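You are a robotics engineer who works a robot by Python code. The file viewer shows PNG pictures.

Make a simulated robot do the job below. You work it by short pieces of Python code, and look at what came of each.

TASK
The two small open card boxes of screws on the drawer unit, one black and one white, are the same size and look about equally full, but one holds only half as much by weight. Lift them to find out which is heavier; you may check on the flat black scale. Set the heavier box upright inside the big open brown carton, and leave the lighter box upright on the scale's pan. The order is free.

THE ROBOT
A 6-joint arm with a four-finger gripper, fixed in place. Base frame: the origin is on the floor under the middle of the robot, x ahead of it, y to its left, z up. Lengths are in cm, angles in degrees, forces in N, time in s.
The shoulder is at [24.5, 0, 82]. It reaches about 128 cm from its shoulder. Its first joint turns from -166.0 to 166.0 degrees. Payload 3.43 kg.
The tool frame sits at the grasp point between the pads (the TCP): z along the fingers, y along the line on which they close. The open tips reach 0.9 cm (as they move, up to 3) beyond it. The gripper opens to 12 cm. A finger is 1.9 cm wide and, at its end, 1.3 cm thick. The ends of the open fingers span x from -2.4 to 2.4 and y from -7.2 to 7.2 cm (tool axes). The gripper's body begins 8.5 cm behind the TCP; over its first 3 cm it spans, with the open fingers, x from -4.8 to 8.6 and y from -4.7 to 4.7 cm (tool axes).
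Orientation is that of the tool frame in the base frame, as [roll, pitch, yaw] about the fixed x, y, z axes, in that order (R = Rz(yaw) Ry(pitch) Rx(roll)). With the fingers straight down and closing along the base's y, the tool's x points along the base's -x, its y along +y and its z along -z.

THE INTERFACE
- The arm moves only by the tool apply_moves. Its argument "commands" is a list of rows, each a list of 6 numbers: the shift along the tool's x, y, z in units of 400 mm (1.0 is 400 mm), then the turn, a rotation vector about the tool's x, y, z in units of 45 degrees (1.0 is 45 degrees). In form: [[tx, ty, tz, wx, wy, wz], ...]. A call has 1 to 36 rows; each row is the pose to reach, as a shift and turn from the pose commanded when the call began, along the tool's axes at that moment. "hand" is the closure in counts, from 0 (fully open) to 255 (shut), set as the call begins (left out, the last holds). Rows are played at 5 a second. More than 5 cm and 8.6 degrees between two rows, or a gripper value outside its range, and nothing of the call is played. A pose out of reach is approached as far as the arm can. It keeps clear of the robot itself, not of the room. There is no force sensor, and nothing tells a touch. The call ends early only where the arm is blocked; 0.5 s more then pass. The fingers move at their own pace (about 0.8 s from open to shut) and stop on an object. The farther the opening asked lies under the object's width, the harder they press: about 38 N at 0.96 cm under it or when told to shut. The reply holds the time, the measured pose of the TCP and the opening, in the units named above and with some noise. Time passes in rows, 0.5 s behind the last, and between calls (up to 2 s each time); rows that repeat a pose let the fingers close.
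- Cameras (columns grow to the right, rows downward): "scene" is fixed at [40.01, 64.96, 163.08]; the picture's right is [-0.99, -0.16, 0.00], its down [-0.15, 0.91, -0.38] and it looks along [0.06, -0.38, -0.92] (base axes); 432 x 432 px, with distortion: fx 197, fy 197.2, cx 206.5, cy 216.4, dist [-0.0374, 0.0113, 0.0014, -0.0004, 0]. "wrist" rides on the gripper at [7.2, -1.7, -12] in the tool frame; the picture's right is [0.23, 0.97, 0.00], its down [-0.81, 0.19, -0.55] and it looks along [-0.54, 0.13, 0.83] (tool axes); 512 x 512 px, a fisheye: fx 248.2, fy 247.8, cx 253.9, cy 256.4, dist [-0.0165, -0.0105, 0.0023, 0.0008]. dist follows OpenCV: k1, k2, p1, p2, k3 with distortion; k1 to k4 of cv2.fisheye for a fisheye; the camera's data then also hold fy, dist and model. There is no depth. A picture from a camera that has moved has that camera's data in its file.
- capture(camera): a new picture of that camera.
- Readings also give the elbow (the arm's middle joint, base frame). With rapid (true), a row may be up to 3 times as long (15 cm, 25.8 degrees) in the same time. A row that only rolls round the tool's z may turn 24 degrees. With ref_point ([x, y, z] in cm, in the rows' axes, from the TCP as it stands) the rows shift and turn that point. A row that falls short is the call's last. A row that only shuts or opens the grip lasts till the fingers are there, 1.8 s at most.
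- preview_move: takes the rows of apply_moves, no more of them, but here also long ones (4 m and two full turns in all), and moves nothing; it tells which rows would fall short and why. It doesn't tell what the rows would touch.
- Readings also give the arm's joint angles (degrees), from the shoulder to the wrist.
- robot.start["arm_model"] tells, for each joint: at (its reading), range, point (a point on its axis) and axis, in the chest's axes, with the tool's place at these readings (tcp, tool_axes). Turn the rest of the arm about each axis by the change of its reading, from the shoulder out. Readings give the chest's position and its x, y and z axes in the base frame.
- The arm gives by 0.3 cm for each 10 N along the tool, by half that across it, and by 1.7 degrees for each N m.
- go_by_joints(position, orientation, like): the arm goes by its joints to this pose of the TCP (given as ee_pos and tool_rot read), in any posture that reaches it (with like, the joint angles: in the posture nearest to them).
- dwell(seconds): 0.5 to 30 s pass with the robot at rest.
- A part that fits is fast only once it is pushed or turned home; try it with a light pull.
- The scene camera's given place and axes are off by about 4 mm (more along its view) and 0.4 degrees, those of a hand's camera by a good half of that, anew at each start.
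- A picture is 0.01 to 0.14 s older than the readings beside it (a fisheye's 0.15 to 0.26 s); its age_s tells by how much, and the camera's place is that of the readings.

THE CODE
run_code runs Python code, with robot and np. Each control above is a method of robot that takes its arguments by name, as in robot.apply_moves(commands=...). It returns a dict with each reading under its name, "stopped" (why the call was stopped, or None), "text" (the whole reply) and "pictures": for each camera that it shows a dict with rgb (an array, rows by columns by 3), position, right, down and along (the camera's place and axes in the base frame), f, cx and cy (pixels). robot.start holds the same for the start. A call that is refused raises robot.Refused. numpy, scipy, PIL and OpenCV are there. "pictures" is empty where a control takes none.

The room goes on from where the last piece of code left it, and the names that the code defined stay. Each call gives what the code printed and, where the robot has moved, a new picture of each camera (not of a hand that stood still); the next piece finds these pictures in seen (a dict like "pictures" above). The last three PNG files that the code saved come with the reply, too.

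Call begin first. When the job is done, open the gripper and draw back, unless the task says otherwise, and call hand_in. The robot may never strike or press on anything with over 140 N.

Request:
begin()

```text
The code runs in /workdir/runs/start0.
time: 0.0
ee_pos: [20.27, 39.06, 115.18]
tool_rot: [179.9, -0.1, -179.9]
gripper_width: 11.97
joint angles: [-98.8, -15.9, 0.0, 77.1, -0.6, 90.0, 98.7]
elbow: [26.59, -13.31, 129.92]
chest position: [25.5, -0.04, 81.61]
chest axes: [[0.9999, 0.0004, -0.0132], [-0.0004, 1.0, 0.0], [0.0132, 0.0, 0.9999]]
at 0 s; pictures: scene, wrist
```

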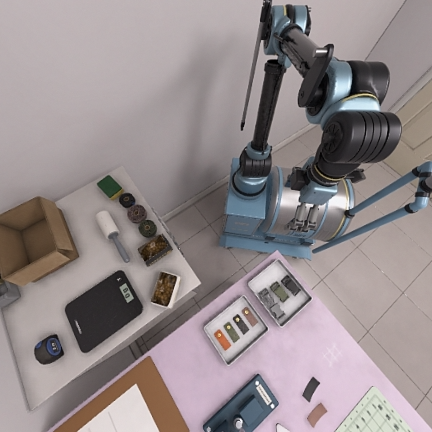

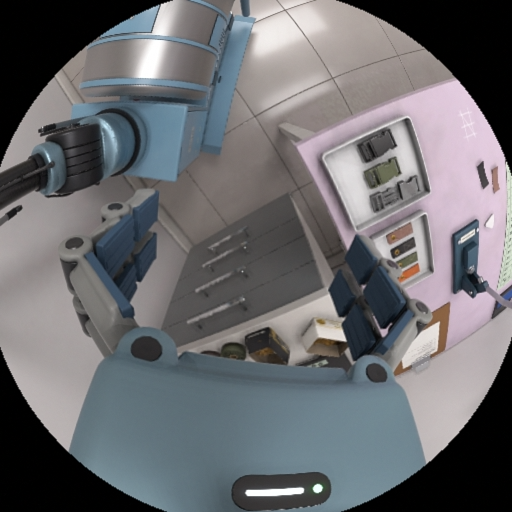

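```python
import numpy as np, cv2
from PIL import Image
s=robot.start
print(s.keys())
for k,v in s.items():
    if k!='pictures': print(k,':',v)
for c,p in s['pictures'].items():
    print(c,{k:v for k,v in p.items() if k!='rgb'})
im=s['pictures']['scene']['rgb']
Image.fromarray(im[150:420,0:230]).resize((920,1080),Image.BICUBIC).save('a.png')
Image.fromarray(s['pictures']['wrist']['rgb']).resize((1024,1024),Image.BICUBIC).save('b.png')
```

```text
dict_keys(['stopped', 'text', 'time', 'ee_pos', 'tool_rot', 'gripper_width', 'joint angles', 'elbow', 'chest position', 'chest axes', 'pictures', 'arm_model'])
stopped : None
text : time: 0.0
ee_pos: [20.27, 39.06, 115.18]
tool_rot: [179.9, -0.1, -179.9]
gripper_width: 11.97
joint angles: [-98.8, -15.9, 0.0, 77.1, -0.6, 90.0, 98.7]
elbow: [26.59, -13.31, 129.92]
chest position: [25.5, -0.04, 81.61]
chest axes: [[0.9999, 0.0004, -0.0132], [-0.0004, 1.0, 0.0], [0.0132, 0.0, 0.9999]]
time : 0.0
ee_pos : [20.27, 39.06, 115.18]
tool_rot : [179.9, -0.1, -179.9]
gripper_width : 11.97
joint angles : [-98.8, -15.9, 0.0, 77.1, -0.6, 90.0, 98.7]
elbow : [26.59, -13.31, 129.92]
chest position : [25.5, -0.04, 81.61]
chest axes : [[0.9999, 0.0004, -0.0132], [-0.0004, 1.0, 0.0], [0.0132, 0.0, 0.9999]]
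arm_model : {'at': [-98.77, -15.87, 0.0, 77.12, -0.63, 89.96, 98.7], 'range': [[-164.0, 164.0], [-52.0, 84.0], [0.0, 0.0], [28.0, 167.0], [-164.0, 164.0], [-115.0, 115.0], [-172.0, 172.0]], 'point': [[-0.87, 0.0, -15.66], [-1.08, 0.0, 0.34], [-0.65, -4.04, 14.72], [0.36, -13.47, 48.28], [-6.34, 29.1, 58.04], [-7.86, 38.98, 58.02], [-7.71, 39.0, 51.53]], 'axis': [[0.0132, 0.0, -0.9999], [0.0, 0.0, 0.0], [0.0, 0.0, 0.0], [0.0, 0.0, 0.0], [-0.1525, 0.9883, -0.002], [-0.988, -0.1525, -0.024], [0.0239, 0.0023, -0.9997]], 'slides': [False, False, False, False, False, False, False], 'tcp': [-7.28, 39.04, 33.73], 'tool_axes': [[-0.9997, -0.0012, -0.0239], [-0.0012, 1.0, 0.0023], [0.0239, 0.0023, -0.9997]]}
scene {'position': array([ 40.01,  64.96, 163.08]), 'right': array([-0.987, -0.161,  0.   ]), 'down': array([-0.1488,  0.9123, -0.3816]), 'along': array([ 0.0614, -0.3766, -0.9243]), 'f': 197.0, 'cx': 206.5, 'cy': 216.4, 'fy': 197.2, 'dist': array([-0.0374,  0.0113,  0.0014, -0.0004,  0.    ]), 'model': 'radial', 'age_s': 0.101}
wrist {'position': array([ 12.98,  37.41, 127.28]), 'right': array([-0.2316,  0.9728,  0.0026]), 'down': array([0.8115, 0.1917, 0.5521]), 'along': array([ 0.5366,  0.1299, -0.8337]), 'f': 248.2, 'cx': 253.9, 'cy': 256.4, 'fy': 247.8, 'dist': array([-0.0165, -0.0105,  0.0023,  0.0008]), 'model': 'fisheye', 'age_s': 0.229}
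at 0 s; pictures: a.png, b.png
```

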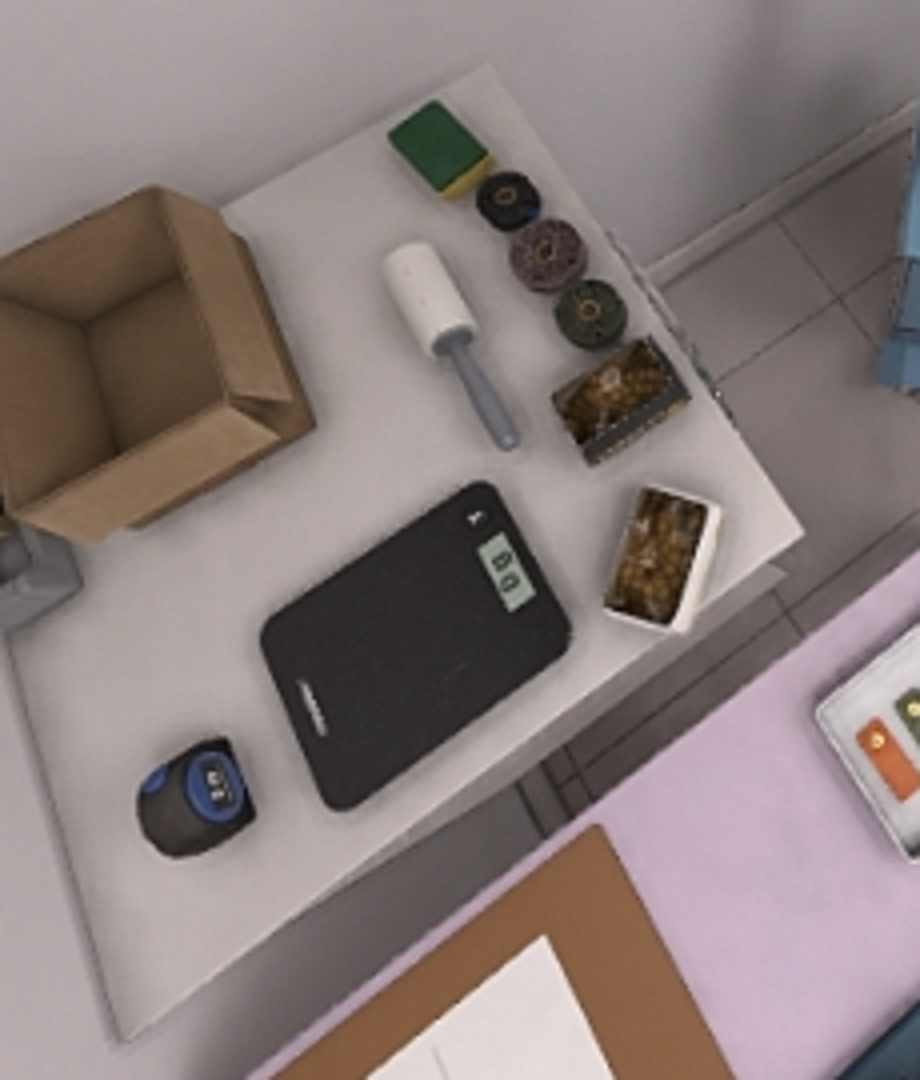

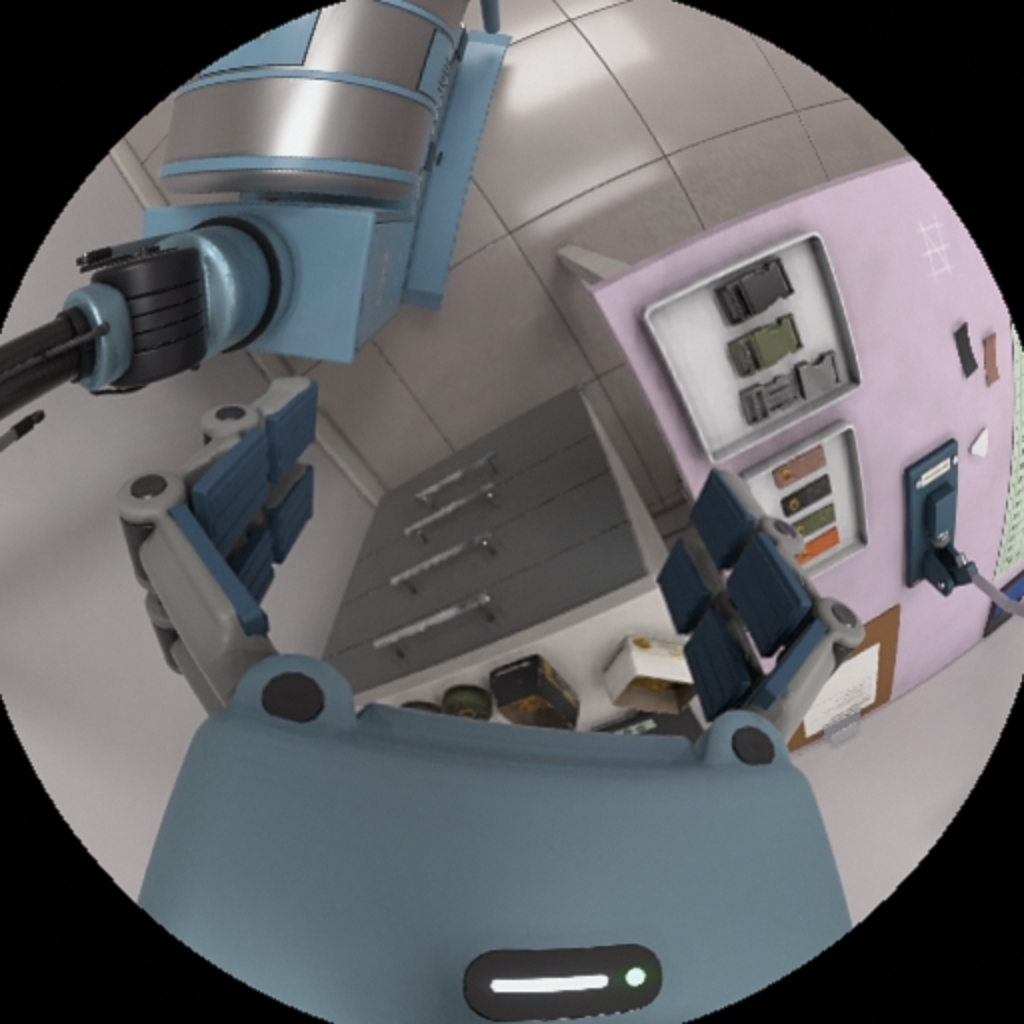

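```python
from scipy.spatial.transform import Rotation as Rot
def Kof(p): return np.array([[p['f'],0,p['cx']],[0,p.get('fy',p['f']),p['cy']],[0,0,1.]])
def Rof(p): return np.stack([p['right'],p['down'],p['along']],1)
def ray(p,u,v):
    if p['model']=='fisheye':
        x=(u-p['cx'])/p['f']; y=(v-p['cy'])/p['fy']; td=np.hypot(x,y); k=p['dist']; t=td
        for i in range(20): t=td/(1+k[0]*t**2+k[1]*t**4+k[2]*t**6+k[3]*t**8)
        d=np.array([x/td*np.sin(t),y/td*np.sin(t),np.cos(t)])
    else:
        q=cv2.undistortPoints(np.array([[[u,v]]],float),Kof(p),np.array(p['dist']))[0,0]
        d=np.array([q[0],q[1],1.])
    d=Rof(p)@d
    return d/np.linalg.norm(d)
def proj(p,X):
    X=np.atleast_2d(np.array(X,float)); c=(X-p['position'])@Rof(p)
    if p['model']=='fisheye':
        r=np.hypot(c[:,0],c[:,1])+1e-12; t=np.arctan2(r,c[:,2]); k=p['dist']
        td=t*(1+k[0]*t**2+k[1]*t**4+k[2]*t**6+k[3]*t**8)
        return np.stack([p['cx']+p['f']*td*c[:,0]/r,p['cy']+p['fy']*td*c[:,1]/r],1)
    return cv2.projectPoints(c,np.zeros(3),np.zeros(3),Kof(p),np.array(p['dist']))[0][:,0]
def onz(p,u,v,z):
    d=ray(p,u,v); return p['position']+d*(z-p['position'][2])/d[2]
def tri(obs):
    A=np.zeros((3,3));b=np.zeros(3)
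    for p,u,v in obs:
        d=ray(p,u,v);M=np.eye(3)-np.outer(d,d);A+=M;b+=M@p['position']
    X=np.linalg.solve(A,b)
    return X.round(2),[np.round(proj(p,X)[0]-[u,v],1) for p,u,v in obs]
S0=robot.start['pictures']['scene'];W0=robot.start['pictures']['wrist']
def sa(x,y): return (S0,(x+.5)/4-.5,150+(y+.5)/4-.5)
def wa(x,y): return (W0,(x+.5)/2-.5,(y+.5)/2-.5)
print(tri([sa(803,533),wa(650,577)]))
print(tri([sa(590,310),wa(465,703)]))
print('table',tri([(S0,278,251),wa(594,289)]))
for n,(x,y) in dict(c1=(803,533),c2=(490,65),c3=(120,1045),white=(660,560),black=(620,400),scale=(420,640),carton=(150,380)).items():
    print(n,[onz(*sa(x,y),z).round(1) for z in (70,75,80)])
```

```text
(array([42.99, 60.46, 87.75]), [array([0. , 0.1]), array([-0.1,  0.1])])
(array([66.71, 44.1 , 90.62]), [array([0.3, 1.3]), array([-1.8,  0.8])])
table (array([16.07, 44.75, 90.1 ]), [array([0., 0.]), array([-0.,  0.])])
c1 [array([43.7, 59.4, 70. ]), array([43.5, 59.7, 75. ]), array([43.3, 60. , 80. ])]
c2 [array([99.4,  3.7, 70. ]), array([96.2,  7. , 75. ]), array([93. , 10.3, 80. ])]
c3 [array([ 98.3, 114.3,  70. ]), array([ 95.2, 111.6,  75. ]), array([ 92.1, 109. ,  80. ])]
white [array([58.9, 64.8, 70. ]), array([57.9, 64.8, 75. ]), array([56.9, 64.8, 80. ])]
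black [array([68., 48., 70.]), array([66.5, 48.9, 75. ]), array([65. , 49.8, 80. ])]
scale [array([82.7, 77.1, 70. ]), array([80.4, 76.5, 75. ]), array([78.1, 75.8, 80. ])]
carton [array([126.2,  55.2,  70. ]), array([121.5,  55.7,  75. ]), array([116.9,  56.2,  80. ])]
at 0 s; pictures: none, as the robot has not moved
```

```python
def Rrpy(r): return Rot.from_euler('xyz',r,degrees=True)
def down(yaw,pitch=0): # tool down; yaw=180 -> camera on the -x side
    return Rot.from_euler('z',yaw-180,degrees=True)*Rot.from_euler('y',-pitch,degrees=True)*Rrpy([180,0,180])
cur={'p':np.array(robot.start['ee_pos'],float),'R':Rrpy(robot.start['tool_rot'])}
def rows_to(p,R,step=3.0,astep=6.0,hold=0,ease=True):
    p=np.array(p,float); d=cur['R'].inv().apply(p-cur['p']); w=(cur['R'].inv()*R).as_rotvec(degrees=True)
    k=1.57 if ease else 1
    n=int(max(1,np.ceil(k*np.linalg.norm(d)/step),np.ceil(k*np.linalg.norm(w)/astep)))
    ts=[(0.5-0.5*np.cos(np.pi*(i+1)/n)) if ease else (i+1)/n for i in range(n)]+[1]*hold
    return [list(map(float,np.r_[d*t/40,w*t/45])) for t in ts]
def show(r):
    print('t',r['time'],'pos',r['ee_pos'],'rot',r['tool_rot'],'w',r['gripper_width'],'J',r['joint angles'],'stop',r['stopped'])
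def move(p,R=None,step=3.0,astep=6.0,hand=None,hold=1,ease=True):
    global last
    if R is None: R=cur['R']
    rows=rows_to(p,R,step,astep,hold,ease)
    assert len(rows)<=36,len(rows)
    kw={} if hand is None else {'hand':hand}
    r=robot.apply_moves(commands=rows,**kw); last=r
    show(r)
    if r['stopped']:
        print(r['text']); cur['p']=np.array(r['ee_pos'],float); cur['R']=Rrpy(r['tool_rot']); raise RuntimeError('stopped')
    cur['p']=np.array(p,float);cur['R']=R
    e=np.array(r['ee_pos'])-cur['p']; print('  err',e.round(2),(Rrpy(r['tool_rot'])*R.inv()).as_rotvec(degrees=True).round(1))
    return r
def prev(p,R):
    r=robot.preview_move(commands=rows_to(p,R,ease=False,step=5,astep=8)); print(r['text'])
def cap(c='wrist'):
    r=robot.capture(camera=c); return r['pictures'][c]
def crop(p,name,box=None,k=2):
    im=p['rgb']
    if box: im=im[box[1]:box[3],box[0]:box[2]]
    Image.fromarray(im).resize((im.shape[1]*k,im.shape[0]*k),Image.BICUBIC).save(name)
print(down(180).as_matrix().round(2))
prev([50,55,115],down(180))
r=move([50,55,115],down(180),step=4)
W1=cap();crop(W1,'a.png')
```

```text
[[-1.  0.  0.]
 [ 0.  1.  0.]
 [ 0.  0. -1.]]
every row is in reach
t 3.9 pos [49.69, 54.81, 115.01] rot [179.8, -0.2, -179.9] w 11.97 J [-66.8, 7.3, 0.0, 78.7, -0.5, 89.6, 66.7] stop None
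  err [-0.31 -0.19  0.01] [0.2 0.2 0.1]
at 4 s; pictures: scene, wrist, a.png
```

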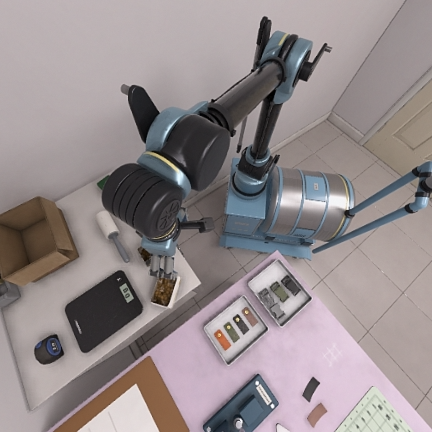

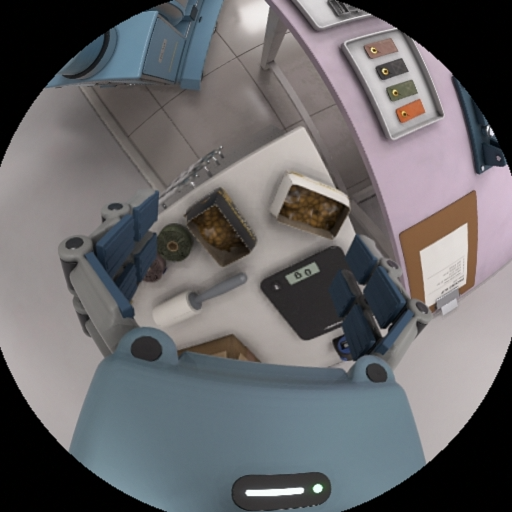

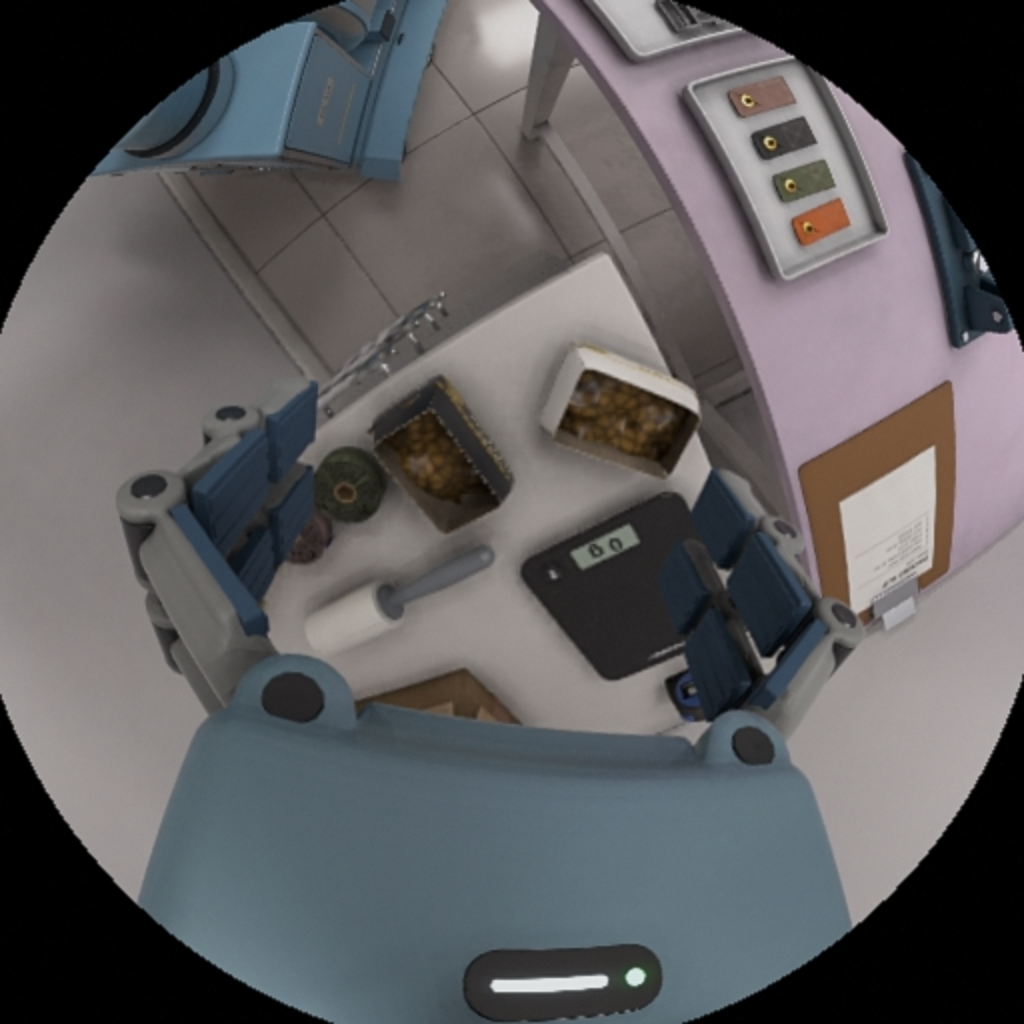

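```python
print(W1['position'])
crop(W1,'a.png',(170,160,370,350),5)
r=move([64,58,115],down(180),step=4,hold=3)
W2=cap();print(W2['position']);crop(W2,'b.png')
crop(W2,'c.png',(150,90,370,300),5)
```

```text
[ 42.56  53.08 127.15]
t 5.8 pos [63.72, 57.91, 114.84] rot [179.9, -0.2, -179.9] w 11.97 J [-57.1, 19.0, 0.0, 75.6, -0.4, 89.6, 57.0] stop None
  err [-0.28 -0.09 -0.16] [0.1 0.2 0.1]
[ 56.43  56.16 126.84]
at 6 s; pictures: scene, wrist, a.png, b.png, c.png
```

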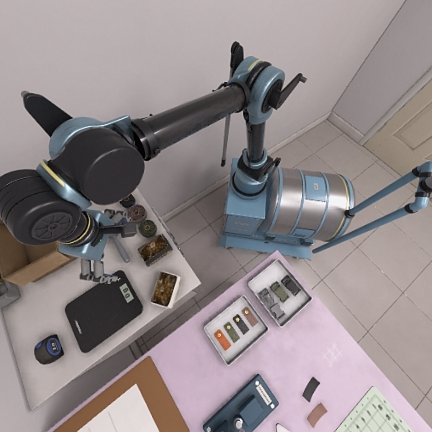

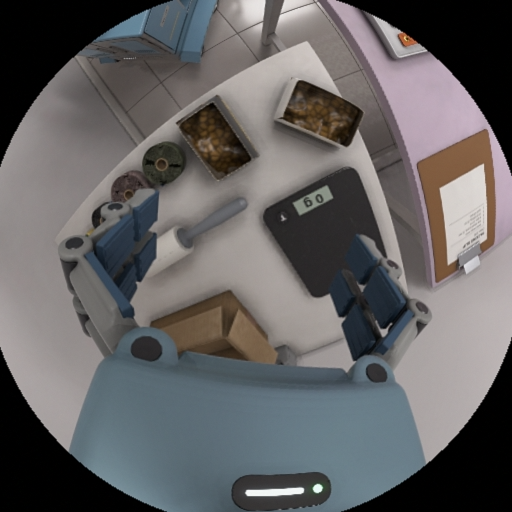

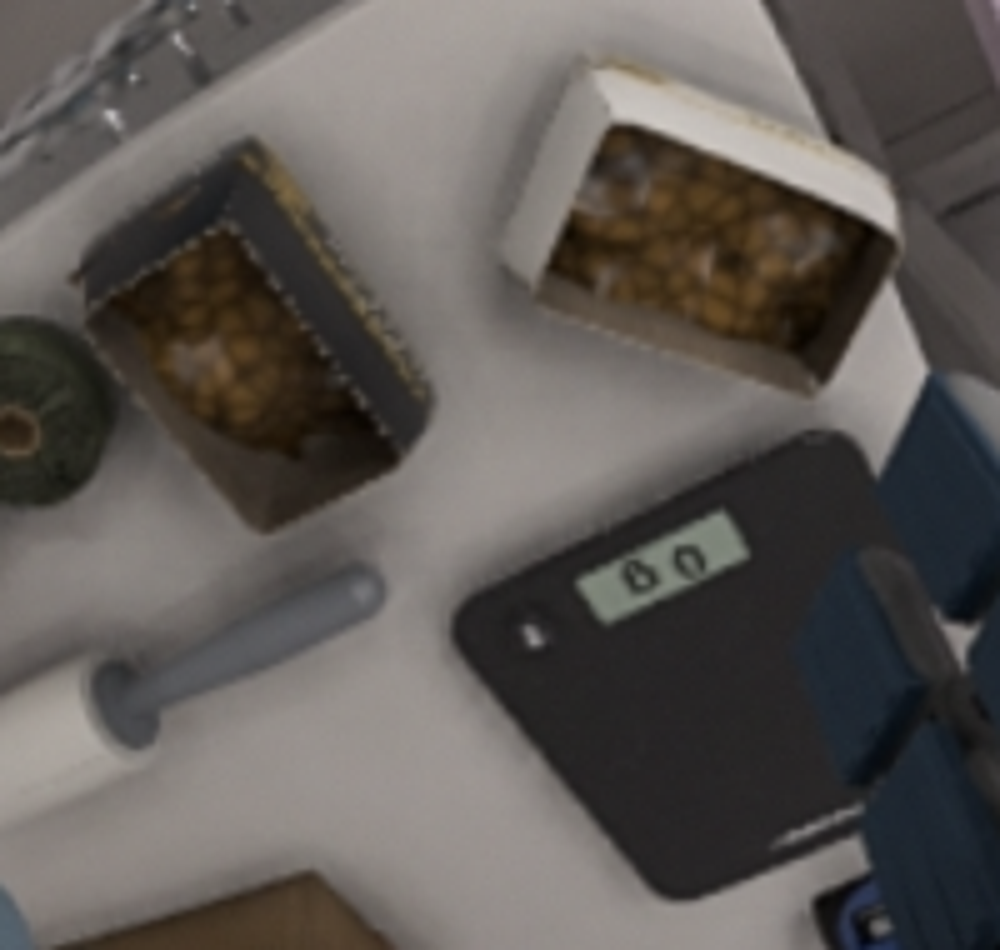

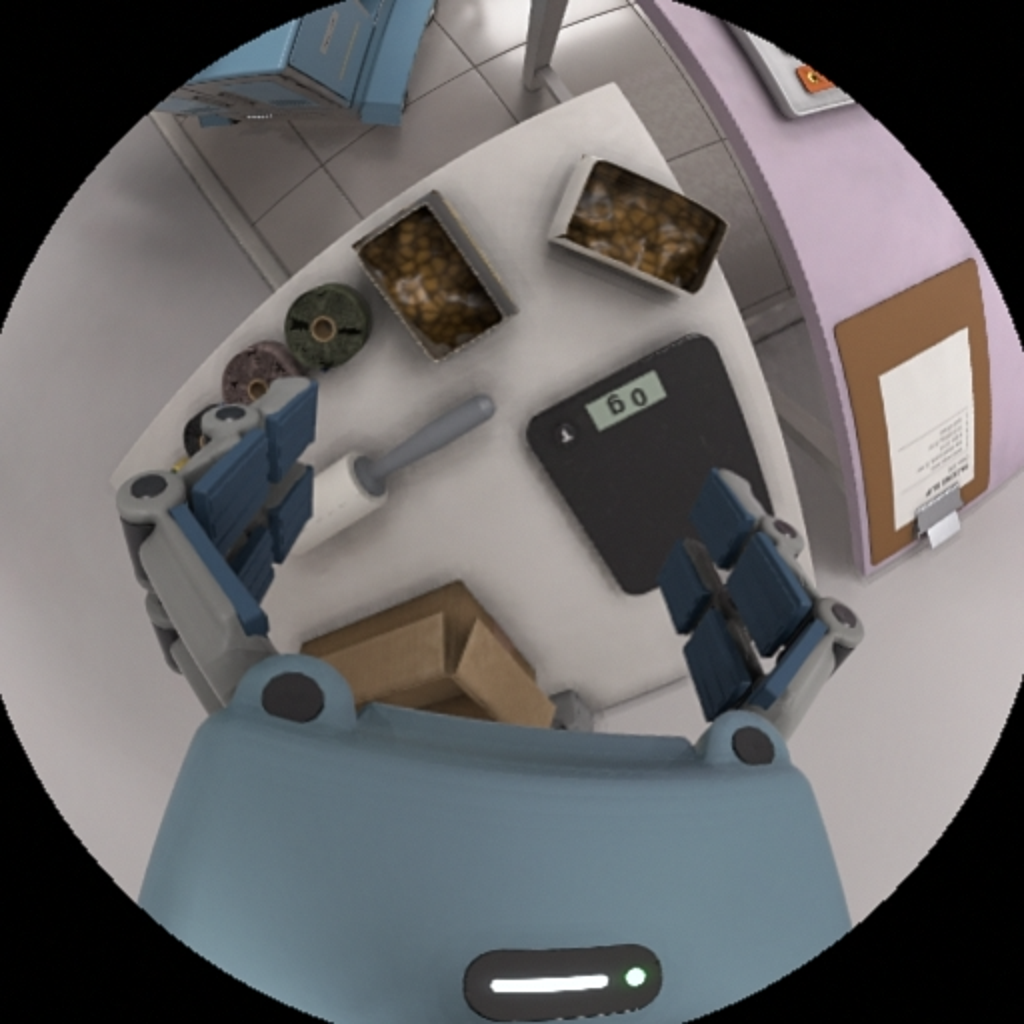

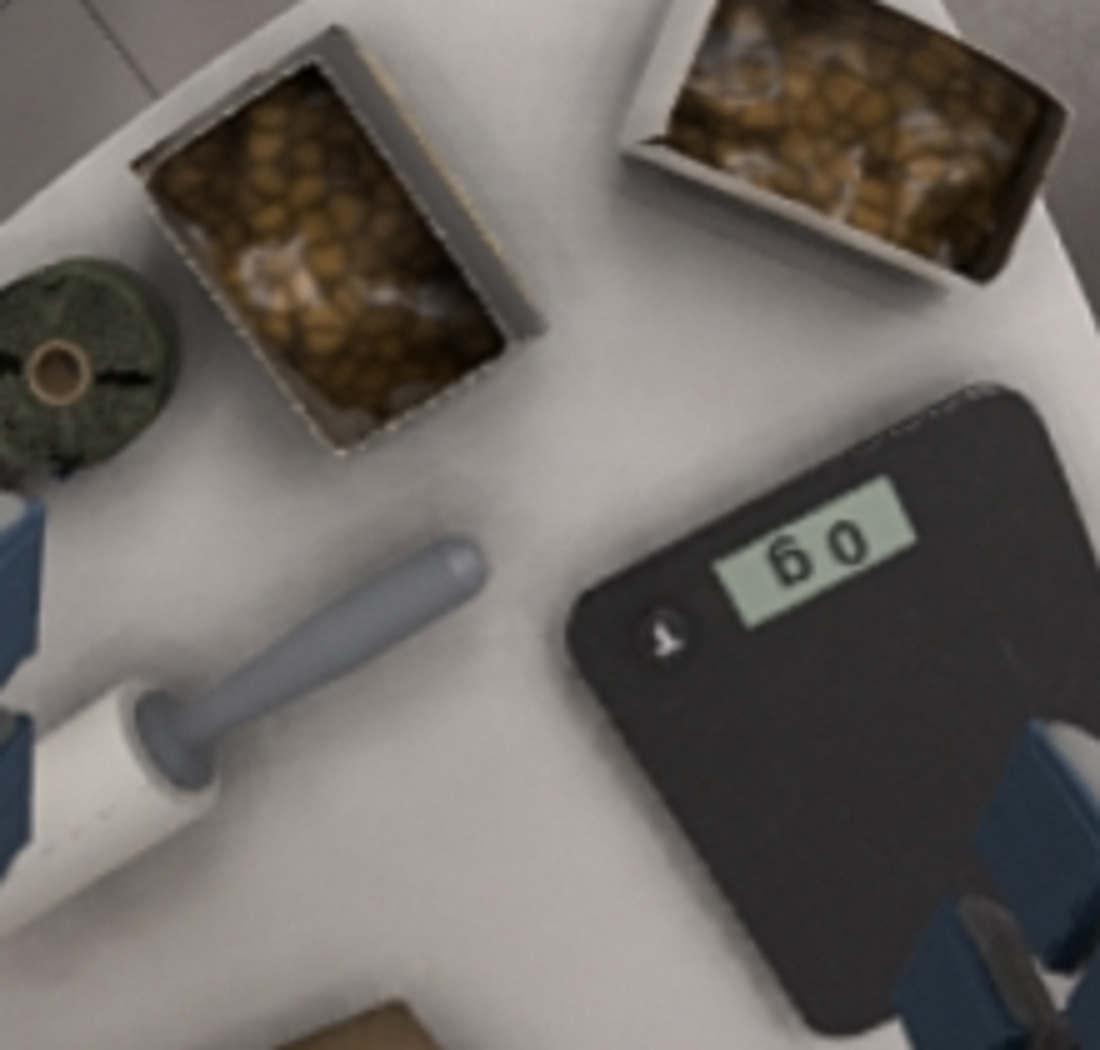

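```python
def cr(p,x0,y0,k): return lambda x,y:(p,x0+(x+.5)/k-.5,y0+(y+.5)/k-.5)
a1=cr(W1,170,160,5); c2=cr(W2,150,90,5); b2=cr(W2,0,0,2); b1=cr(W1,0,0,2)
print('corner',tri([b1(607,253),b2(614,83),sa(803,533),wa(650,577)]))
print('black rim')
for o in ([a1(228,222),c2(315,58)],[a1(400,462),c2(507,352)],[a1(265,532),c2(342,455)],[a1(85,318),c2(140,178)]): print(tri(o))
print('black base')
for o in ([a1(250,138),c2(337,25)],[a1(435,400),c2(547,328)]): print(tri(o))
print('white rim')
for o in ([a1(612,120),b2(597,159)],[a1(897,238),b2(727,224)],[a1(815,395),c2(988,285)],[a1(535,298),c2(640,143)]): print(tri(o))
print('display')
for o in ([a1(575,575),c2(712,563)],[a1(724,510),c2(888,476)],[a1(750,555),c2(917,540)],[a1(606,625),c2(749,628)]): print(tri(o))
print('T',tri([a1(533,636),c2(665,636),sa(478,517)]))
print('spool',tri([a1(15,432),c2(60,371),sa(590,310)]))
print('carton base',tri([a1(315,872),c2(398,1000),sa(315,428)]))
print('carton top',tri([b2(450,675),sa(232,398)]))
crop(W2,'a.png',(260,60,380,170),8)
crop(S0,'b.png',(120,220,200,320),10)
```

```text
corner (array([42.69, 60.65, 88.27]), [array([-1.7, -0. ]), array([-2.5,  0.8]), array([0.7, 0.7]), array([1.8, 0.8])])
black rim
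(array([55.91, 50.88, 94.96]), [array([ 0.6, -0. ]), array([-0.7,  0.1])])
(array([62.58, 57.3 , 94.93]), [array([0.4, 0. ]), array([-0.4,  0. ])])
(array([66.32, 53.66, 94.72]), [array([ 0.3, -0. ]), array([-0.3,  0. ])])
(array([59.64, 47.15, 95.23]), [array([ 0.2, -0. ]), array([-0.2,  0. ])])
black base
(array([54.75, 50.69, 90.84]), [array([0., 0.]), array([-0.,  0.])])
(array([62.37, 58.4 , 90.97]), [array([0.3, 0. ]), array([-0.4,  0. ])])
white rim
(array([50.57, 60.37, 94.99]), [array([0.3, 0. ]), array([-0.3, -0. ])])
(array([51.67, 69.78, 94.74]), [array([0.4, 0.1]), array([-0.5, -0.1])])
(array([57.18, 69.06, 95.04]), [array([-0., -0.]), array([0., 0.])])
(array([56.31, 59.5 , 94.97]), [array([-1.7, -0.1]), array([2. , 0.1])])
display
(array([68.22, 65.09, 91.2 ]), [array([0.1, 0. ]), array([-0.1,  0. ])])
(array([63.9 , 69.32, 91.71]), [array([0.3, 0. ]), array([-0.3, -0. ])])
(array([65.61, 71.03, 91.63]), [array([ 0., -0.]), array([-0.,  0.])])
(array([69.82, 66.74, 91.78]), [array([-0., -0.]), array([0., 0.])])
T (array([70.71, 64.11, 92.16]), [array([-0. ,  0.3]), array([-0.5,  0.7]), array([0.4, 0.3])])
spool (array([66.14, 44.45, 92.23]), [array([-0.4,  0.2]), array([-1.9,  0.9]), array([0.3, 1. ])])
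carton base (array([89.9 , 59.03, 89.22]), [array([-0.5, -0.3]), array([-0.2,  1.5]), array([0.6, 0.5])])
carton top (array([ 89.35,  58.94, 101.61]), [array([-1. ,  0.4]), array([0.1, 0.6])])
at 6 s; pictures: a.png, b.png
```

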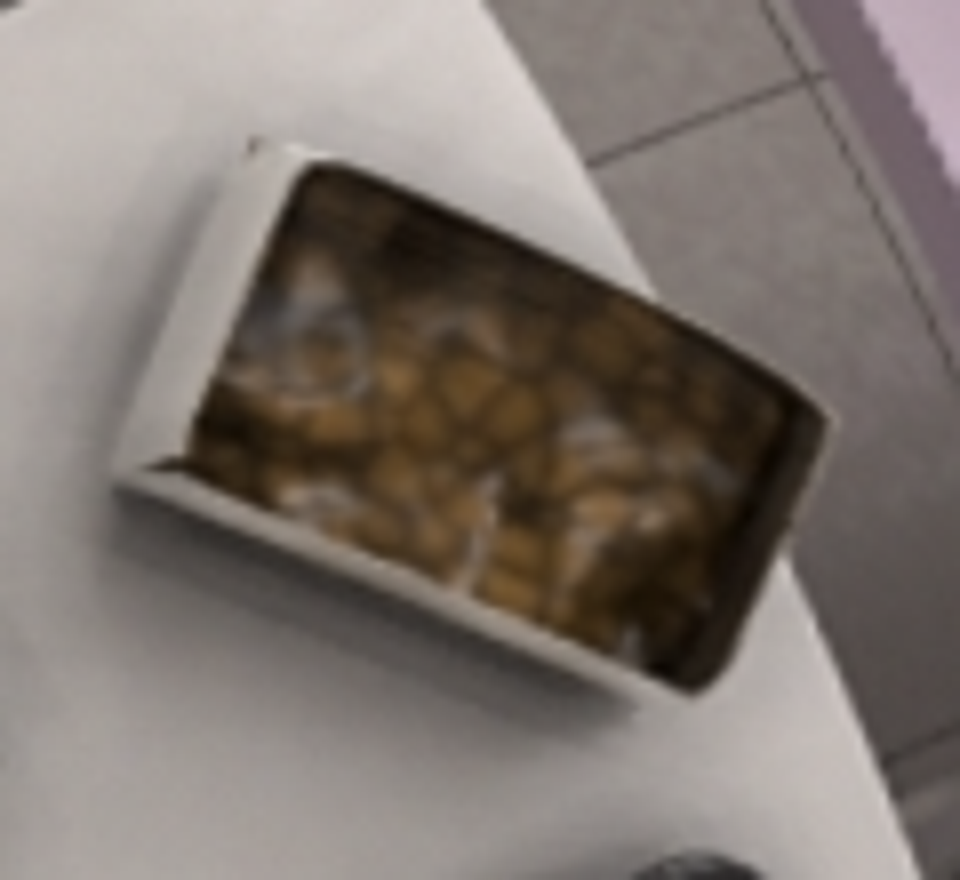

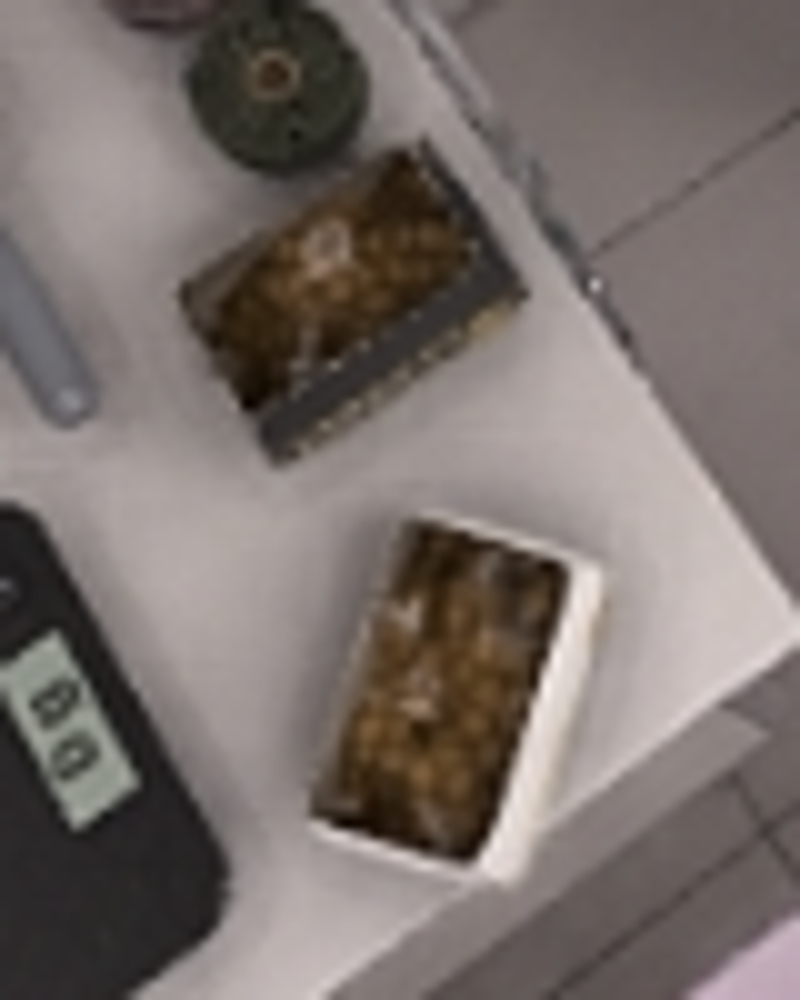

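```python
print('corner',tri([b1(607,253),b2(614,83)]))
prev([88,56,120],down(180))
r=move([88,56,120],down(180),step=4,hold=3)
W3=cap();print(W3['position']);crop(W3,'a.png')
```

```text
corner (array([42.6 , 60.86, 88.76]), [array([0.4, 0. ]), array([-0.4, -0. ])])
would fall short: row 5 (row 5: the arm is stretched; short by 4.5 cm and 0.0 degrees; no clear posture reaches the last pose from here; it does with the tool turned by [21.0, -21.0, 0.0] degrees about the base axes)
t 8.3 pos [82.84, 56.16, 119.49] rot [179.9, -0.2, -179.9] w 11.97 J [-44.8, 45.0, 0.0, 51.3, -0.3, 89.5, 44.7] stop None
  err [-5.16  0.16 -0.51] [0.1 0.2 0.1]
[ 75.54  54.49 131.46]
at 8 s; pictures: scene, wrist, a.png
```

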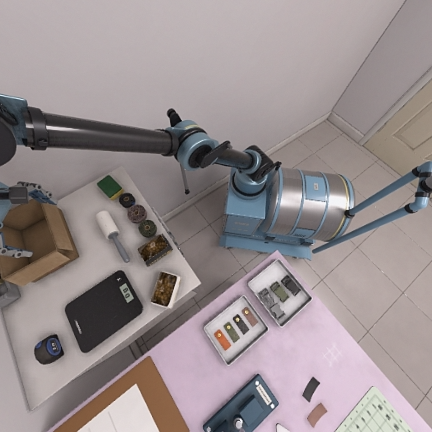

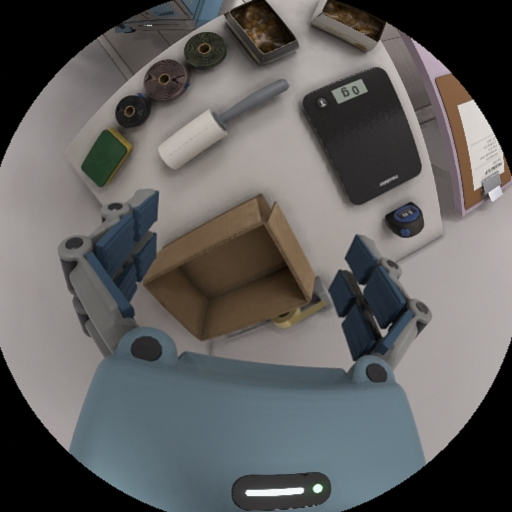

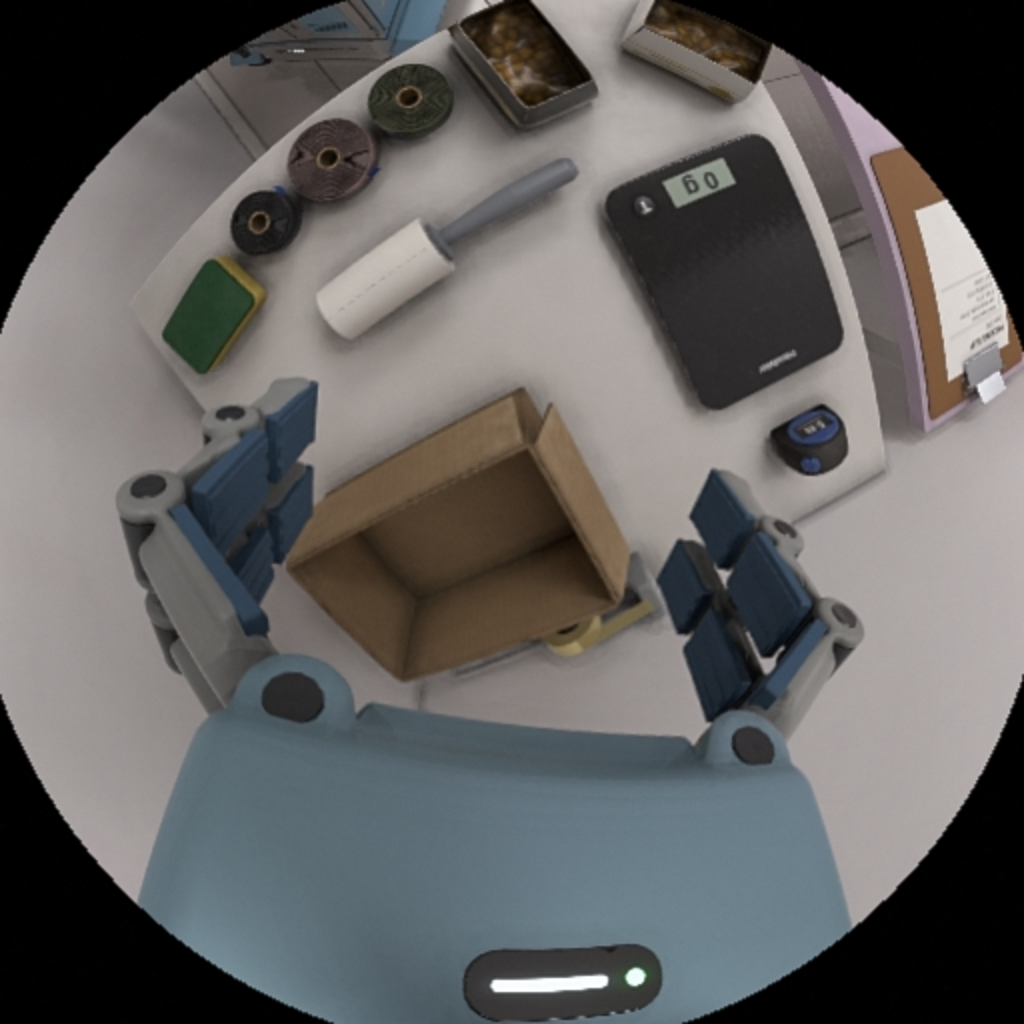

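```python
print(last['text'])
cur['p']=np.array(last['ee_pos'],float)+[0.25,0.1,0.2]
crop(W3,'a.png',(130,180,340,350),5)
def lean(yaw,tilt,az):
    # tool down with yaw, then the fingers swung by tilt toward the azimuth az
    a=np.radians(az); ax=np.array([np.sin(a),-np.cos(a),0])
    return Rot.from_rotvec(ax*tilt,degrees=True)*down(yaw)
R=lean(180,15,0);print(R.as_matrix().round(2))
prev([86,38,120],R)
```

```text
time: 8.3
ee_pos: [82.84, 56.16, 119.49]
tool_rot: [179.9, -0.2, -179.9]
gripper_width: 11.97
joint angles: [-44.8, 45.0, 0.0, 51.3, -0.3, 89.5, 44.7]
elbow: [49.37, 24.85, 117.46]
out of reach, approached as far as the arm can: row 8 (row 8: the arm is stretched; short by 2.7 cm and 0.0 degrees)
joints allow a turn about the tool's z of: [120.0, -210.0]
chest position: [25.5, -0.05, 81.6]
chest axes: [[0.9999, 0.0, -0.0134], [0.0, 1.0, -0.0001], [0.0134, 0.0001, 0.9999]]
[[-0.97  0.    0.26]
 [ 0.    1.    0.  ]
 [-0.26  0.   -0.97]]
every row is in reach
at 8 s; pictures: scene, wrist, a.png
```

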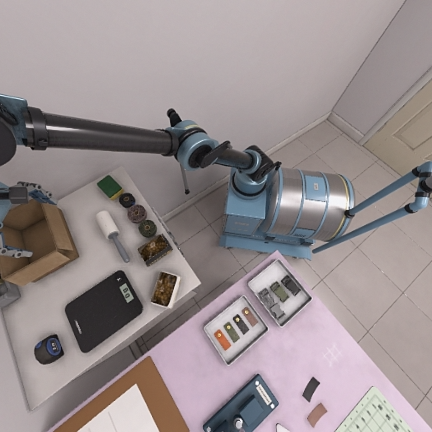

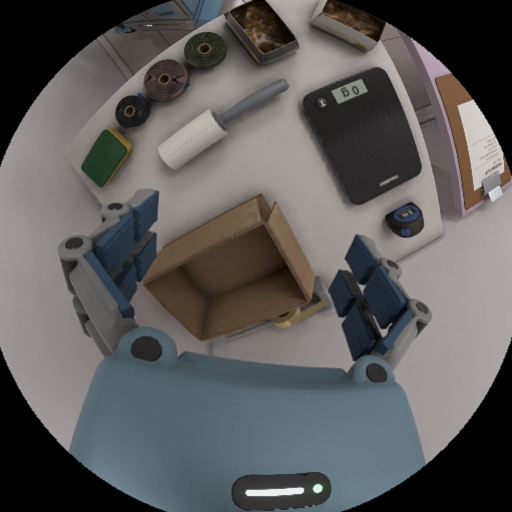

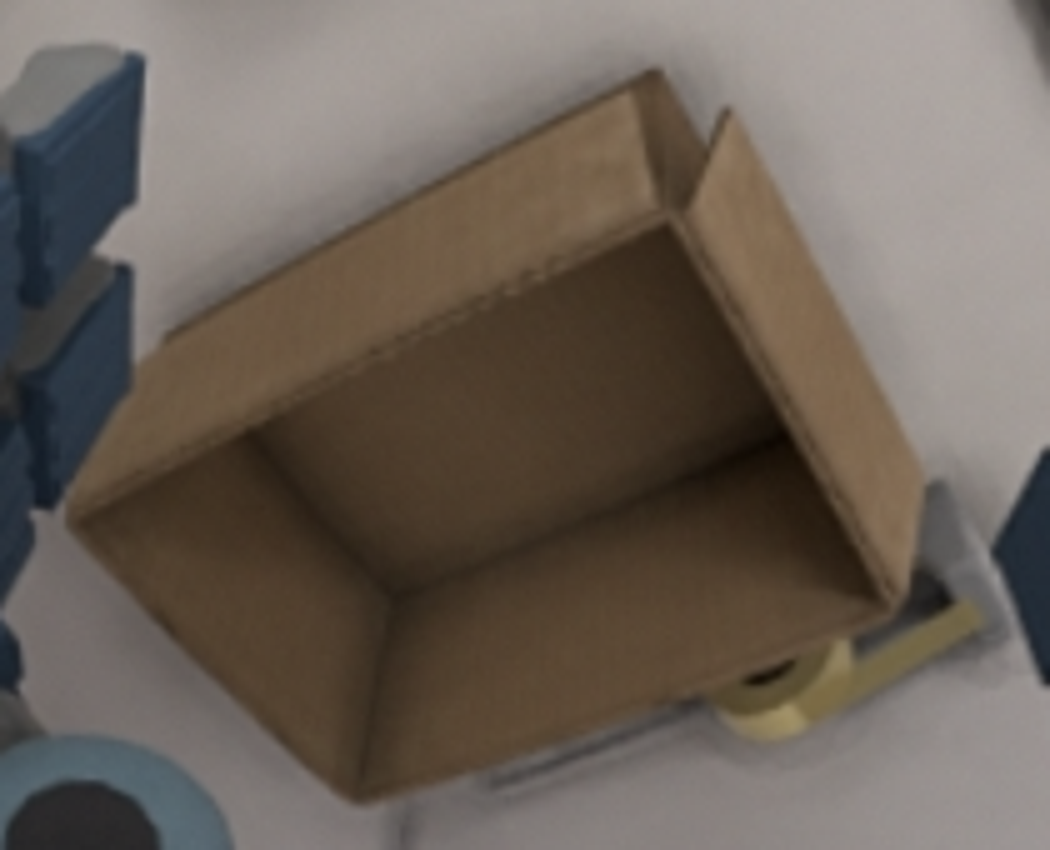

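```python
r=move([84,40,121],lean(180,10,0),step=3,hold=3)
W4=cap();print(W4['position']);crop(W4,'a.png')
```

```text
t 10.7 pos [83.72, 39.95, 120.47] rot [179.9, 10.0, 180.0] w 11.97 J [-36.9, 17.9, 0.0, 68.7, -6.4, 81.3, 37.4] stop None
  err [-0.28 -0.05 -0.53] [0.1 0.  0. ]
[ 74.53  38.26 131.04]
at 11 s; pictures: scene, wrist, a.png
```

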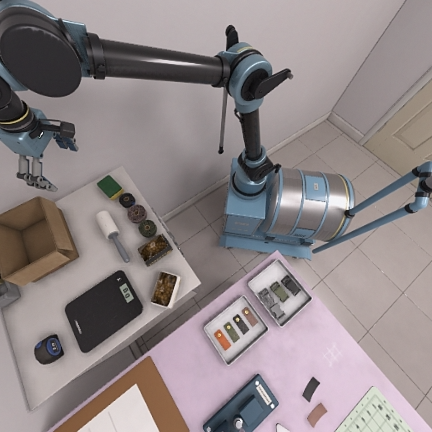

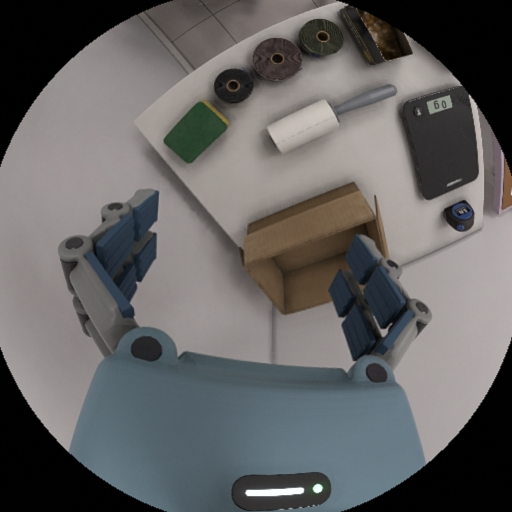

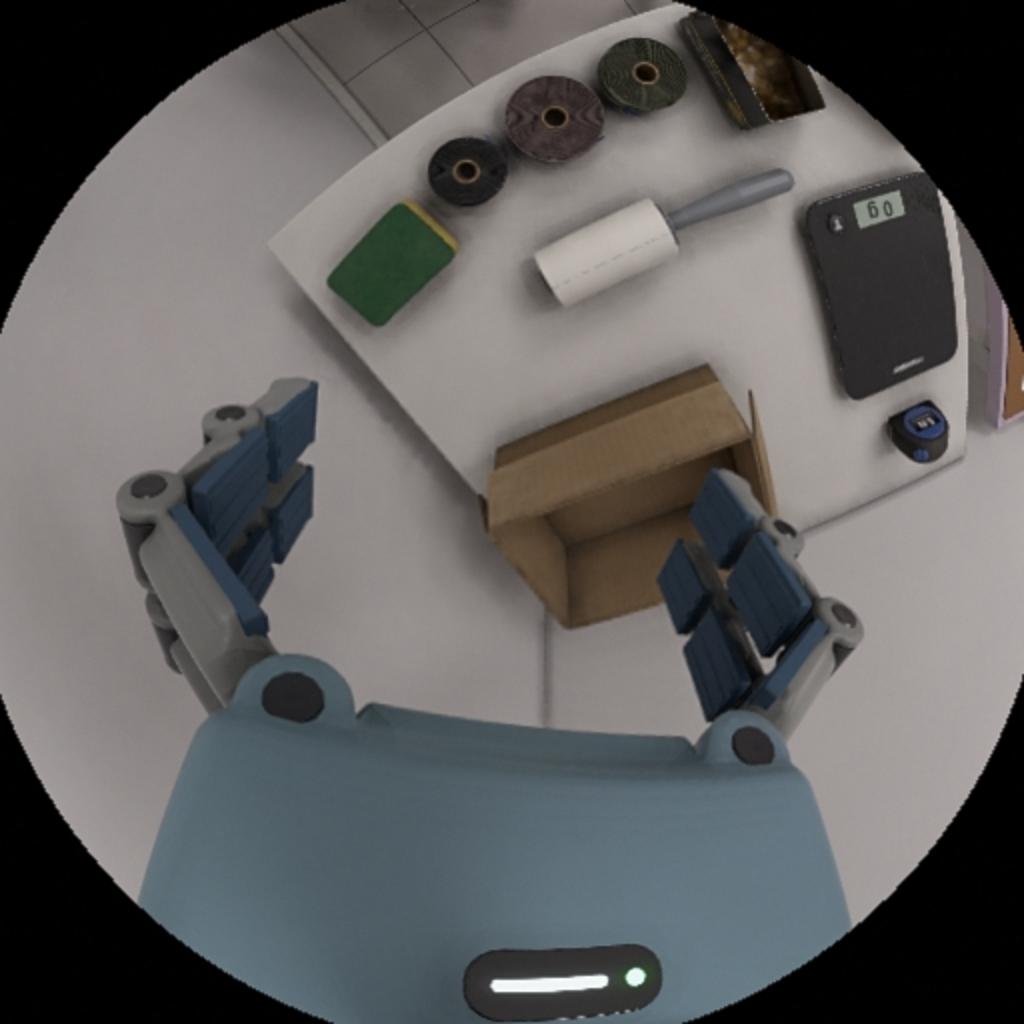

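```python
b3=cr(W3,0,0,2); a3=cr(W3,130,180,5); b4=cr(W4,0,0,2)
print('rim A',tri([a3(672,215),b4(750,438),b2(450,675),sa(232,398)]))
print('rim B',tri([a3(70,522),b4(490,531),sa(155,186)]))
print('rim C',tri([a3(358,803),b4(570,628)]))
print('rim D',tri([a3(893,608),sa(12,515)]))
print('floor C',tri([a3(393,597),b4(567,546),sa(85,325)]))
print('base A',tri([a3(657,68),b4(708,364),a1(315,872),c2(398,1000),sa(315,428)]))
print('base B',tri([a3(165,335),b4(497,447),sa(243,240)]))
print('flap',tri([a3(728,106),b4(751,390),sa(280,437)]))
print('unit c2',tri([b3(130,303),b4(267,244),b2(110,477),sa(490,65)]))
print('unit c3',tri([b3(887,470),b4(966,455),sa(120,1045)]))
print('T',tri([a1(533,636),c2(665,636),sa(478,517),b3(645,206),b4(836,223)]))
print('spool',tri([a1(15,432),c2(60,371),sa(590,310),b3(409,97),b4(645,73)]))
print('logo',tri([b3(778,362),b4(908,366),sa(312,708)]))
crop(W3,'a.png',(210,0,440,220),5)
```

```text
rim A (array([ 88.99,  59.01, 102.03]), [array([-0.7,  0.5]), array([-0.2, -1.2]), array([-0.5,  1.2]), array([0.1, 0.7])])
rim B (array([103.67,  42.39, 102.54]), [array([-1.1,  0.8]), array([-0.1,  1.4]), array([1.1, 0.8])])
rim C (array([115.85,  53.46, 102.13]), [array([ 0., -0.]), array([-0.,  0.])])
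rim D (array([101.26,  69.95, 102.28]), [array([0.2, 2.1]), array([ 1.6, -0.1])])
floor C (array([115.16,  53.34,  91.18]), [array([-0.,  1.]), array([-0. ,  0.7]), array([1.3, 0.2])])
base A (array([88.91, 59.02, 90.27]), [array([0. , 0.5]), array([-0.6, -0. ]), array([-0.1,  0.6]), array([0.1, 1.3]), array([1.4, 0.3])])
base B (array([103.23,  42.39,  91.43]), [array([-0.8,  0.7]), array([0.5, 1.6]), array([1.3, 0.4])])
flap (array([87.53, 60.66, 96.77]), [array([-0. ,  0.8]), array([0.3, 0.5]), array([ 0.7, -0.1])])
unit c2 (array([86.47, 16.95, 89.22]), [array([-0.6,  1.2]), array([-1. , -0.7]), array([-0.5,  1.5]), array([0.9, 1.2])])
unit c3 (array([ 85.4 , 103.32,  90.45]), [array([ 0.8, -0.4]), array([-0.6,  0.6]), array([ 0.5, -0.4])])
T (array([70.82, 64.18, 91.99]), [array([0.1, 0.2]), array([-0.4,  0.9]), array([0.3, 0.4]), array([-0.6, -0.3]), array([ 0. , -0.2])])
spool (array([66.11, 44.6 , 92.35]), [array([0.2, 0.6]), array([-1.2,  1.1]), array([0.2, 1.2]), array([-1.1, -0.3]), array([-0.8, -0.7])])
logo (array([79.39, 80.43, 92.15]), [array([0.3, 0.3]), array([-0.1,  0.2]), array([ 0.4, -0.2])])
at 11 s; pictures: a.png
```

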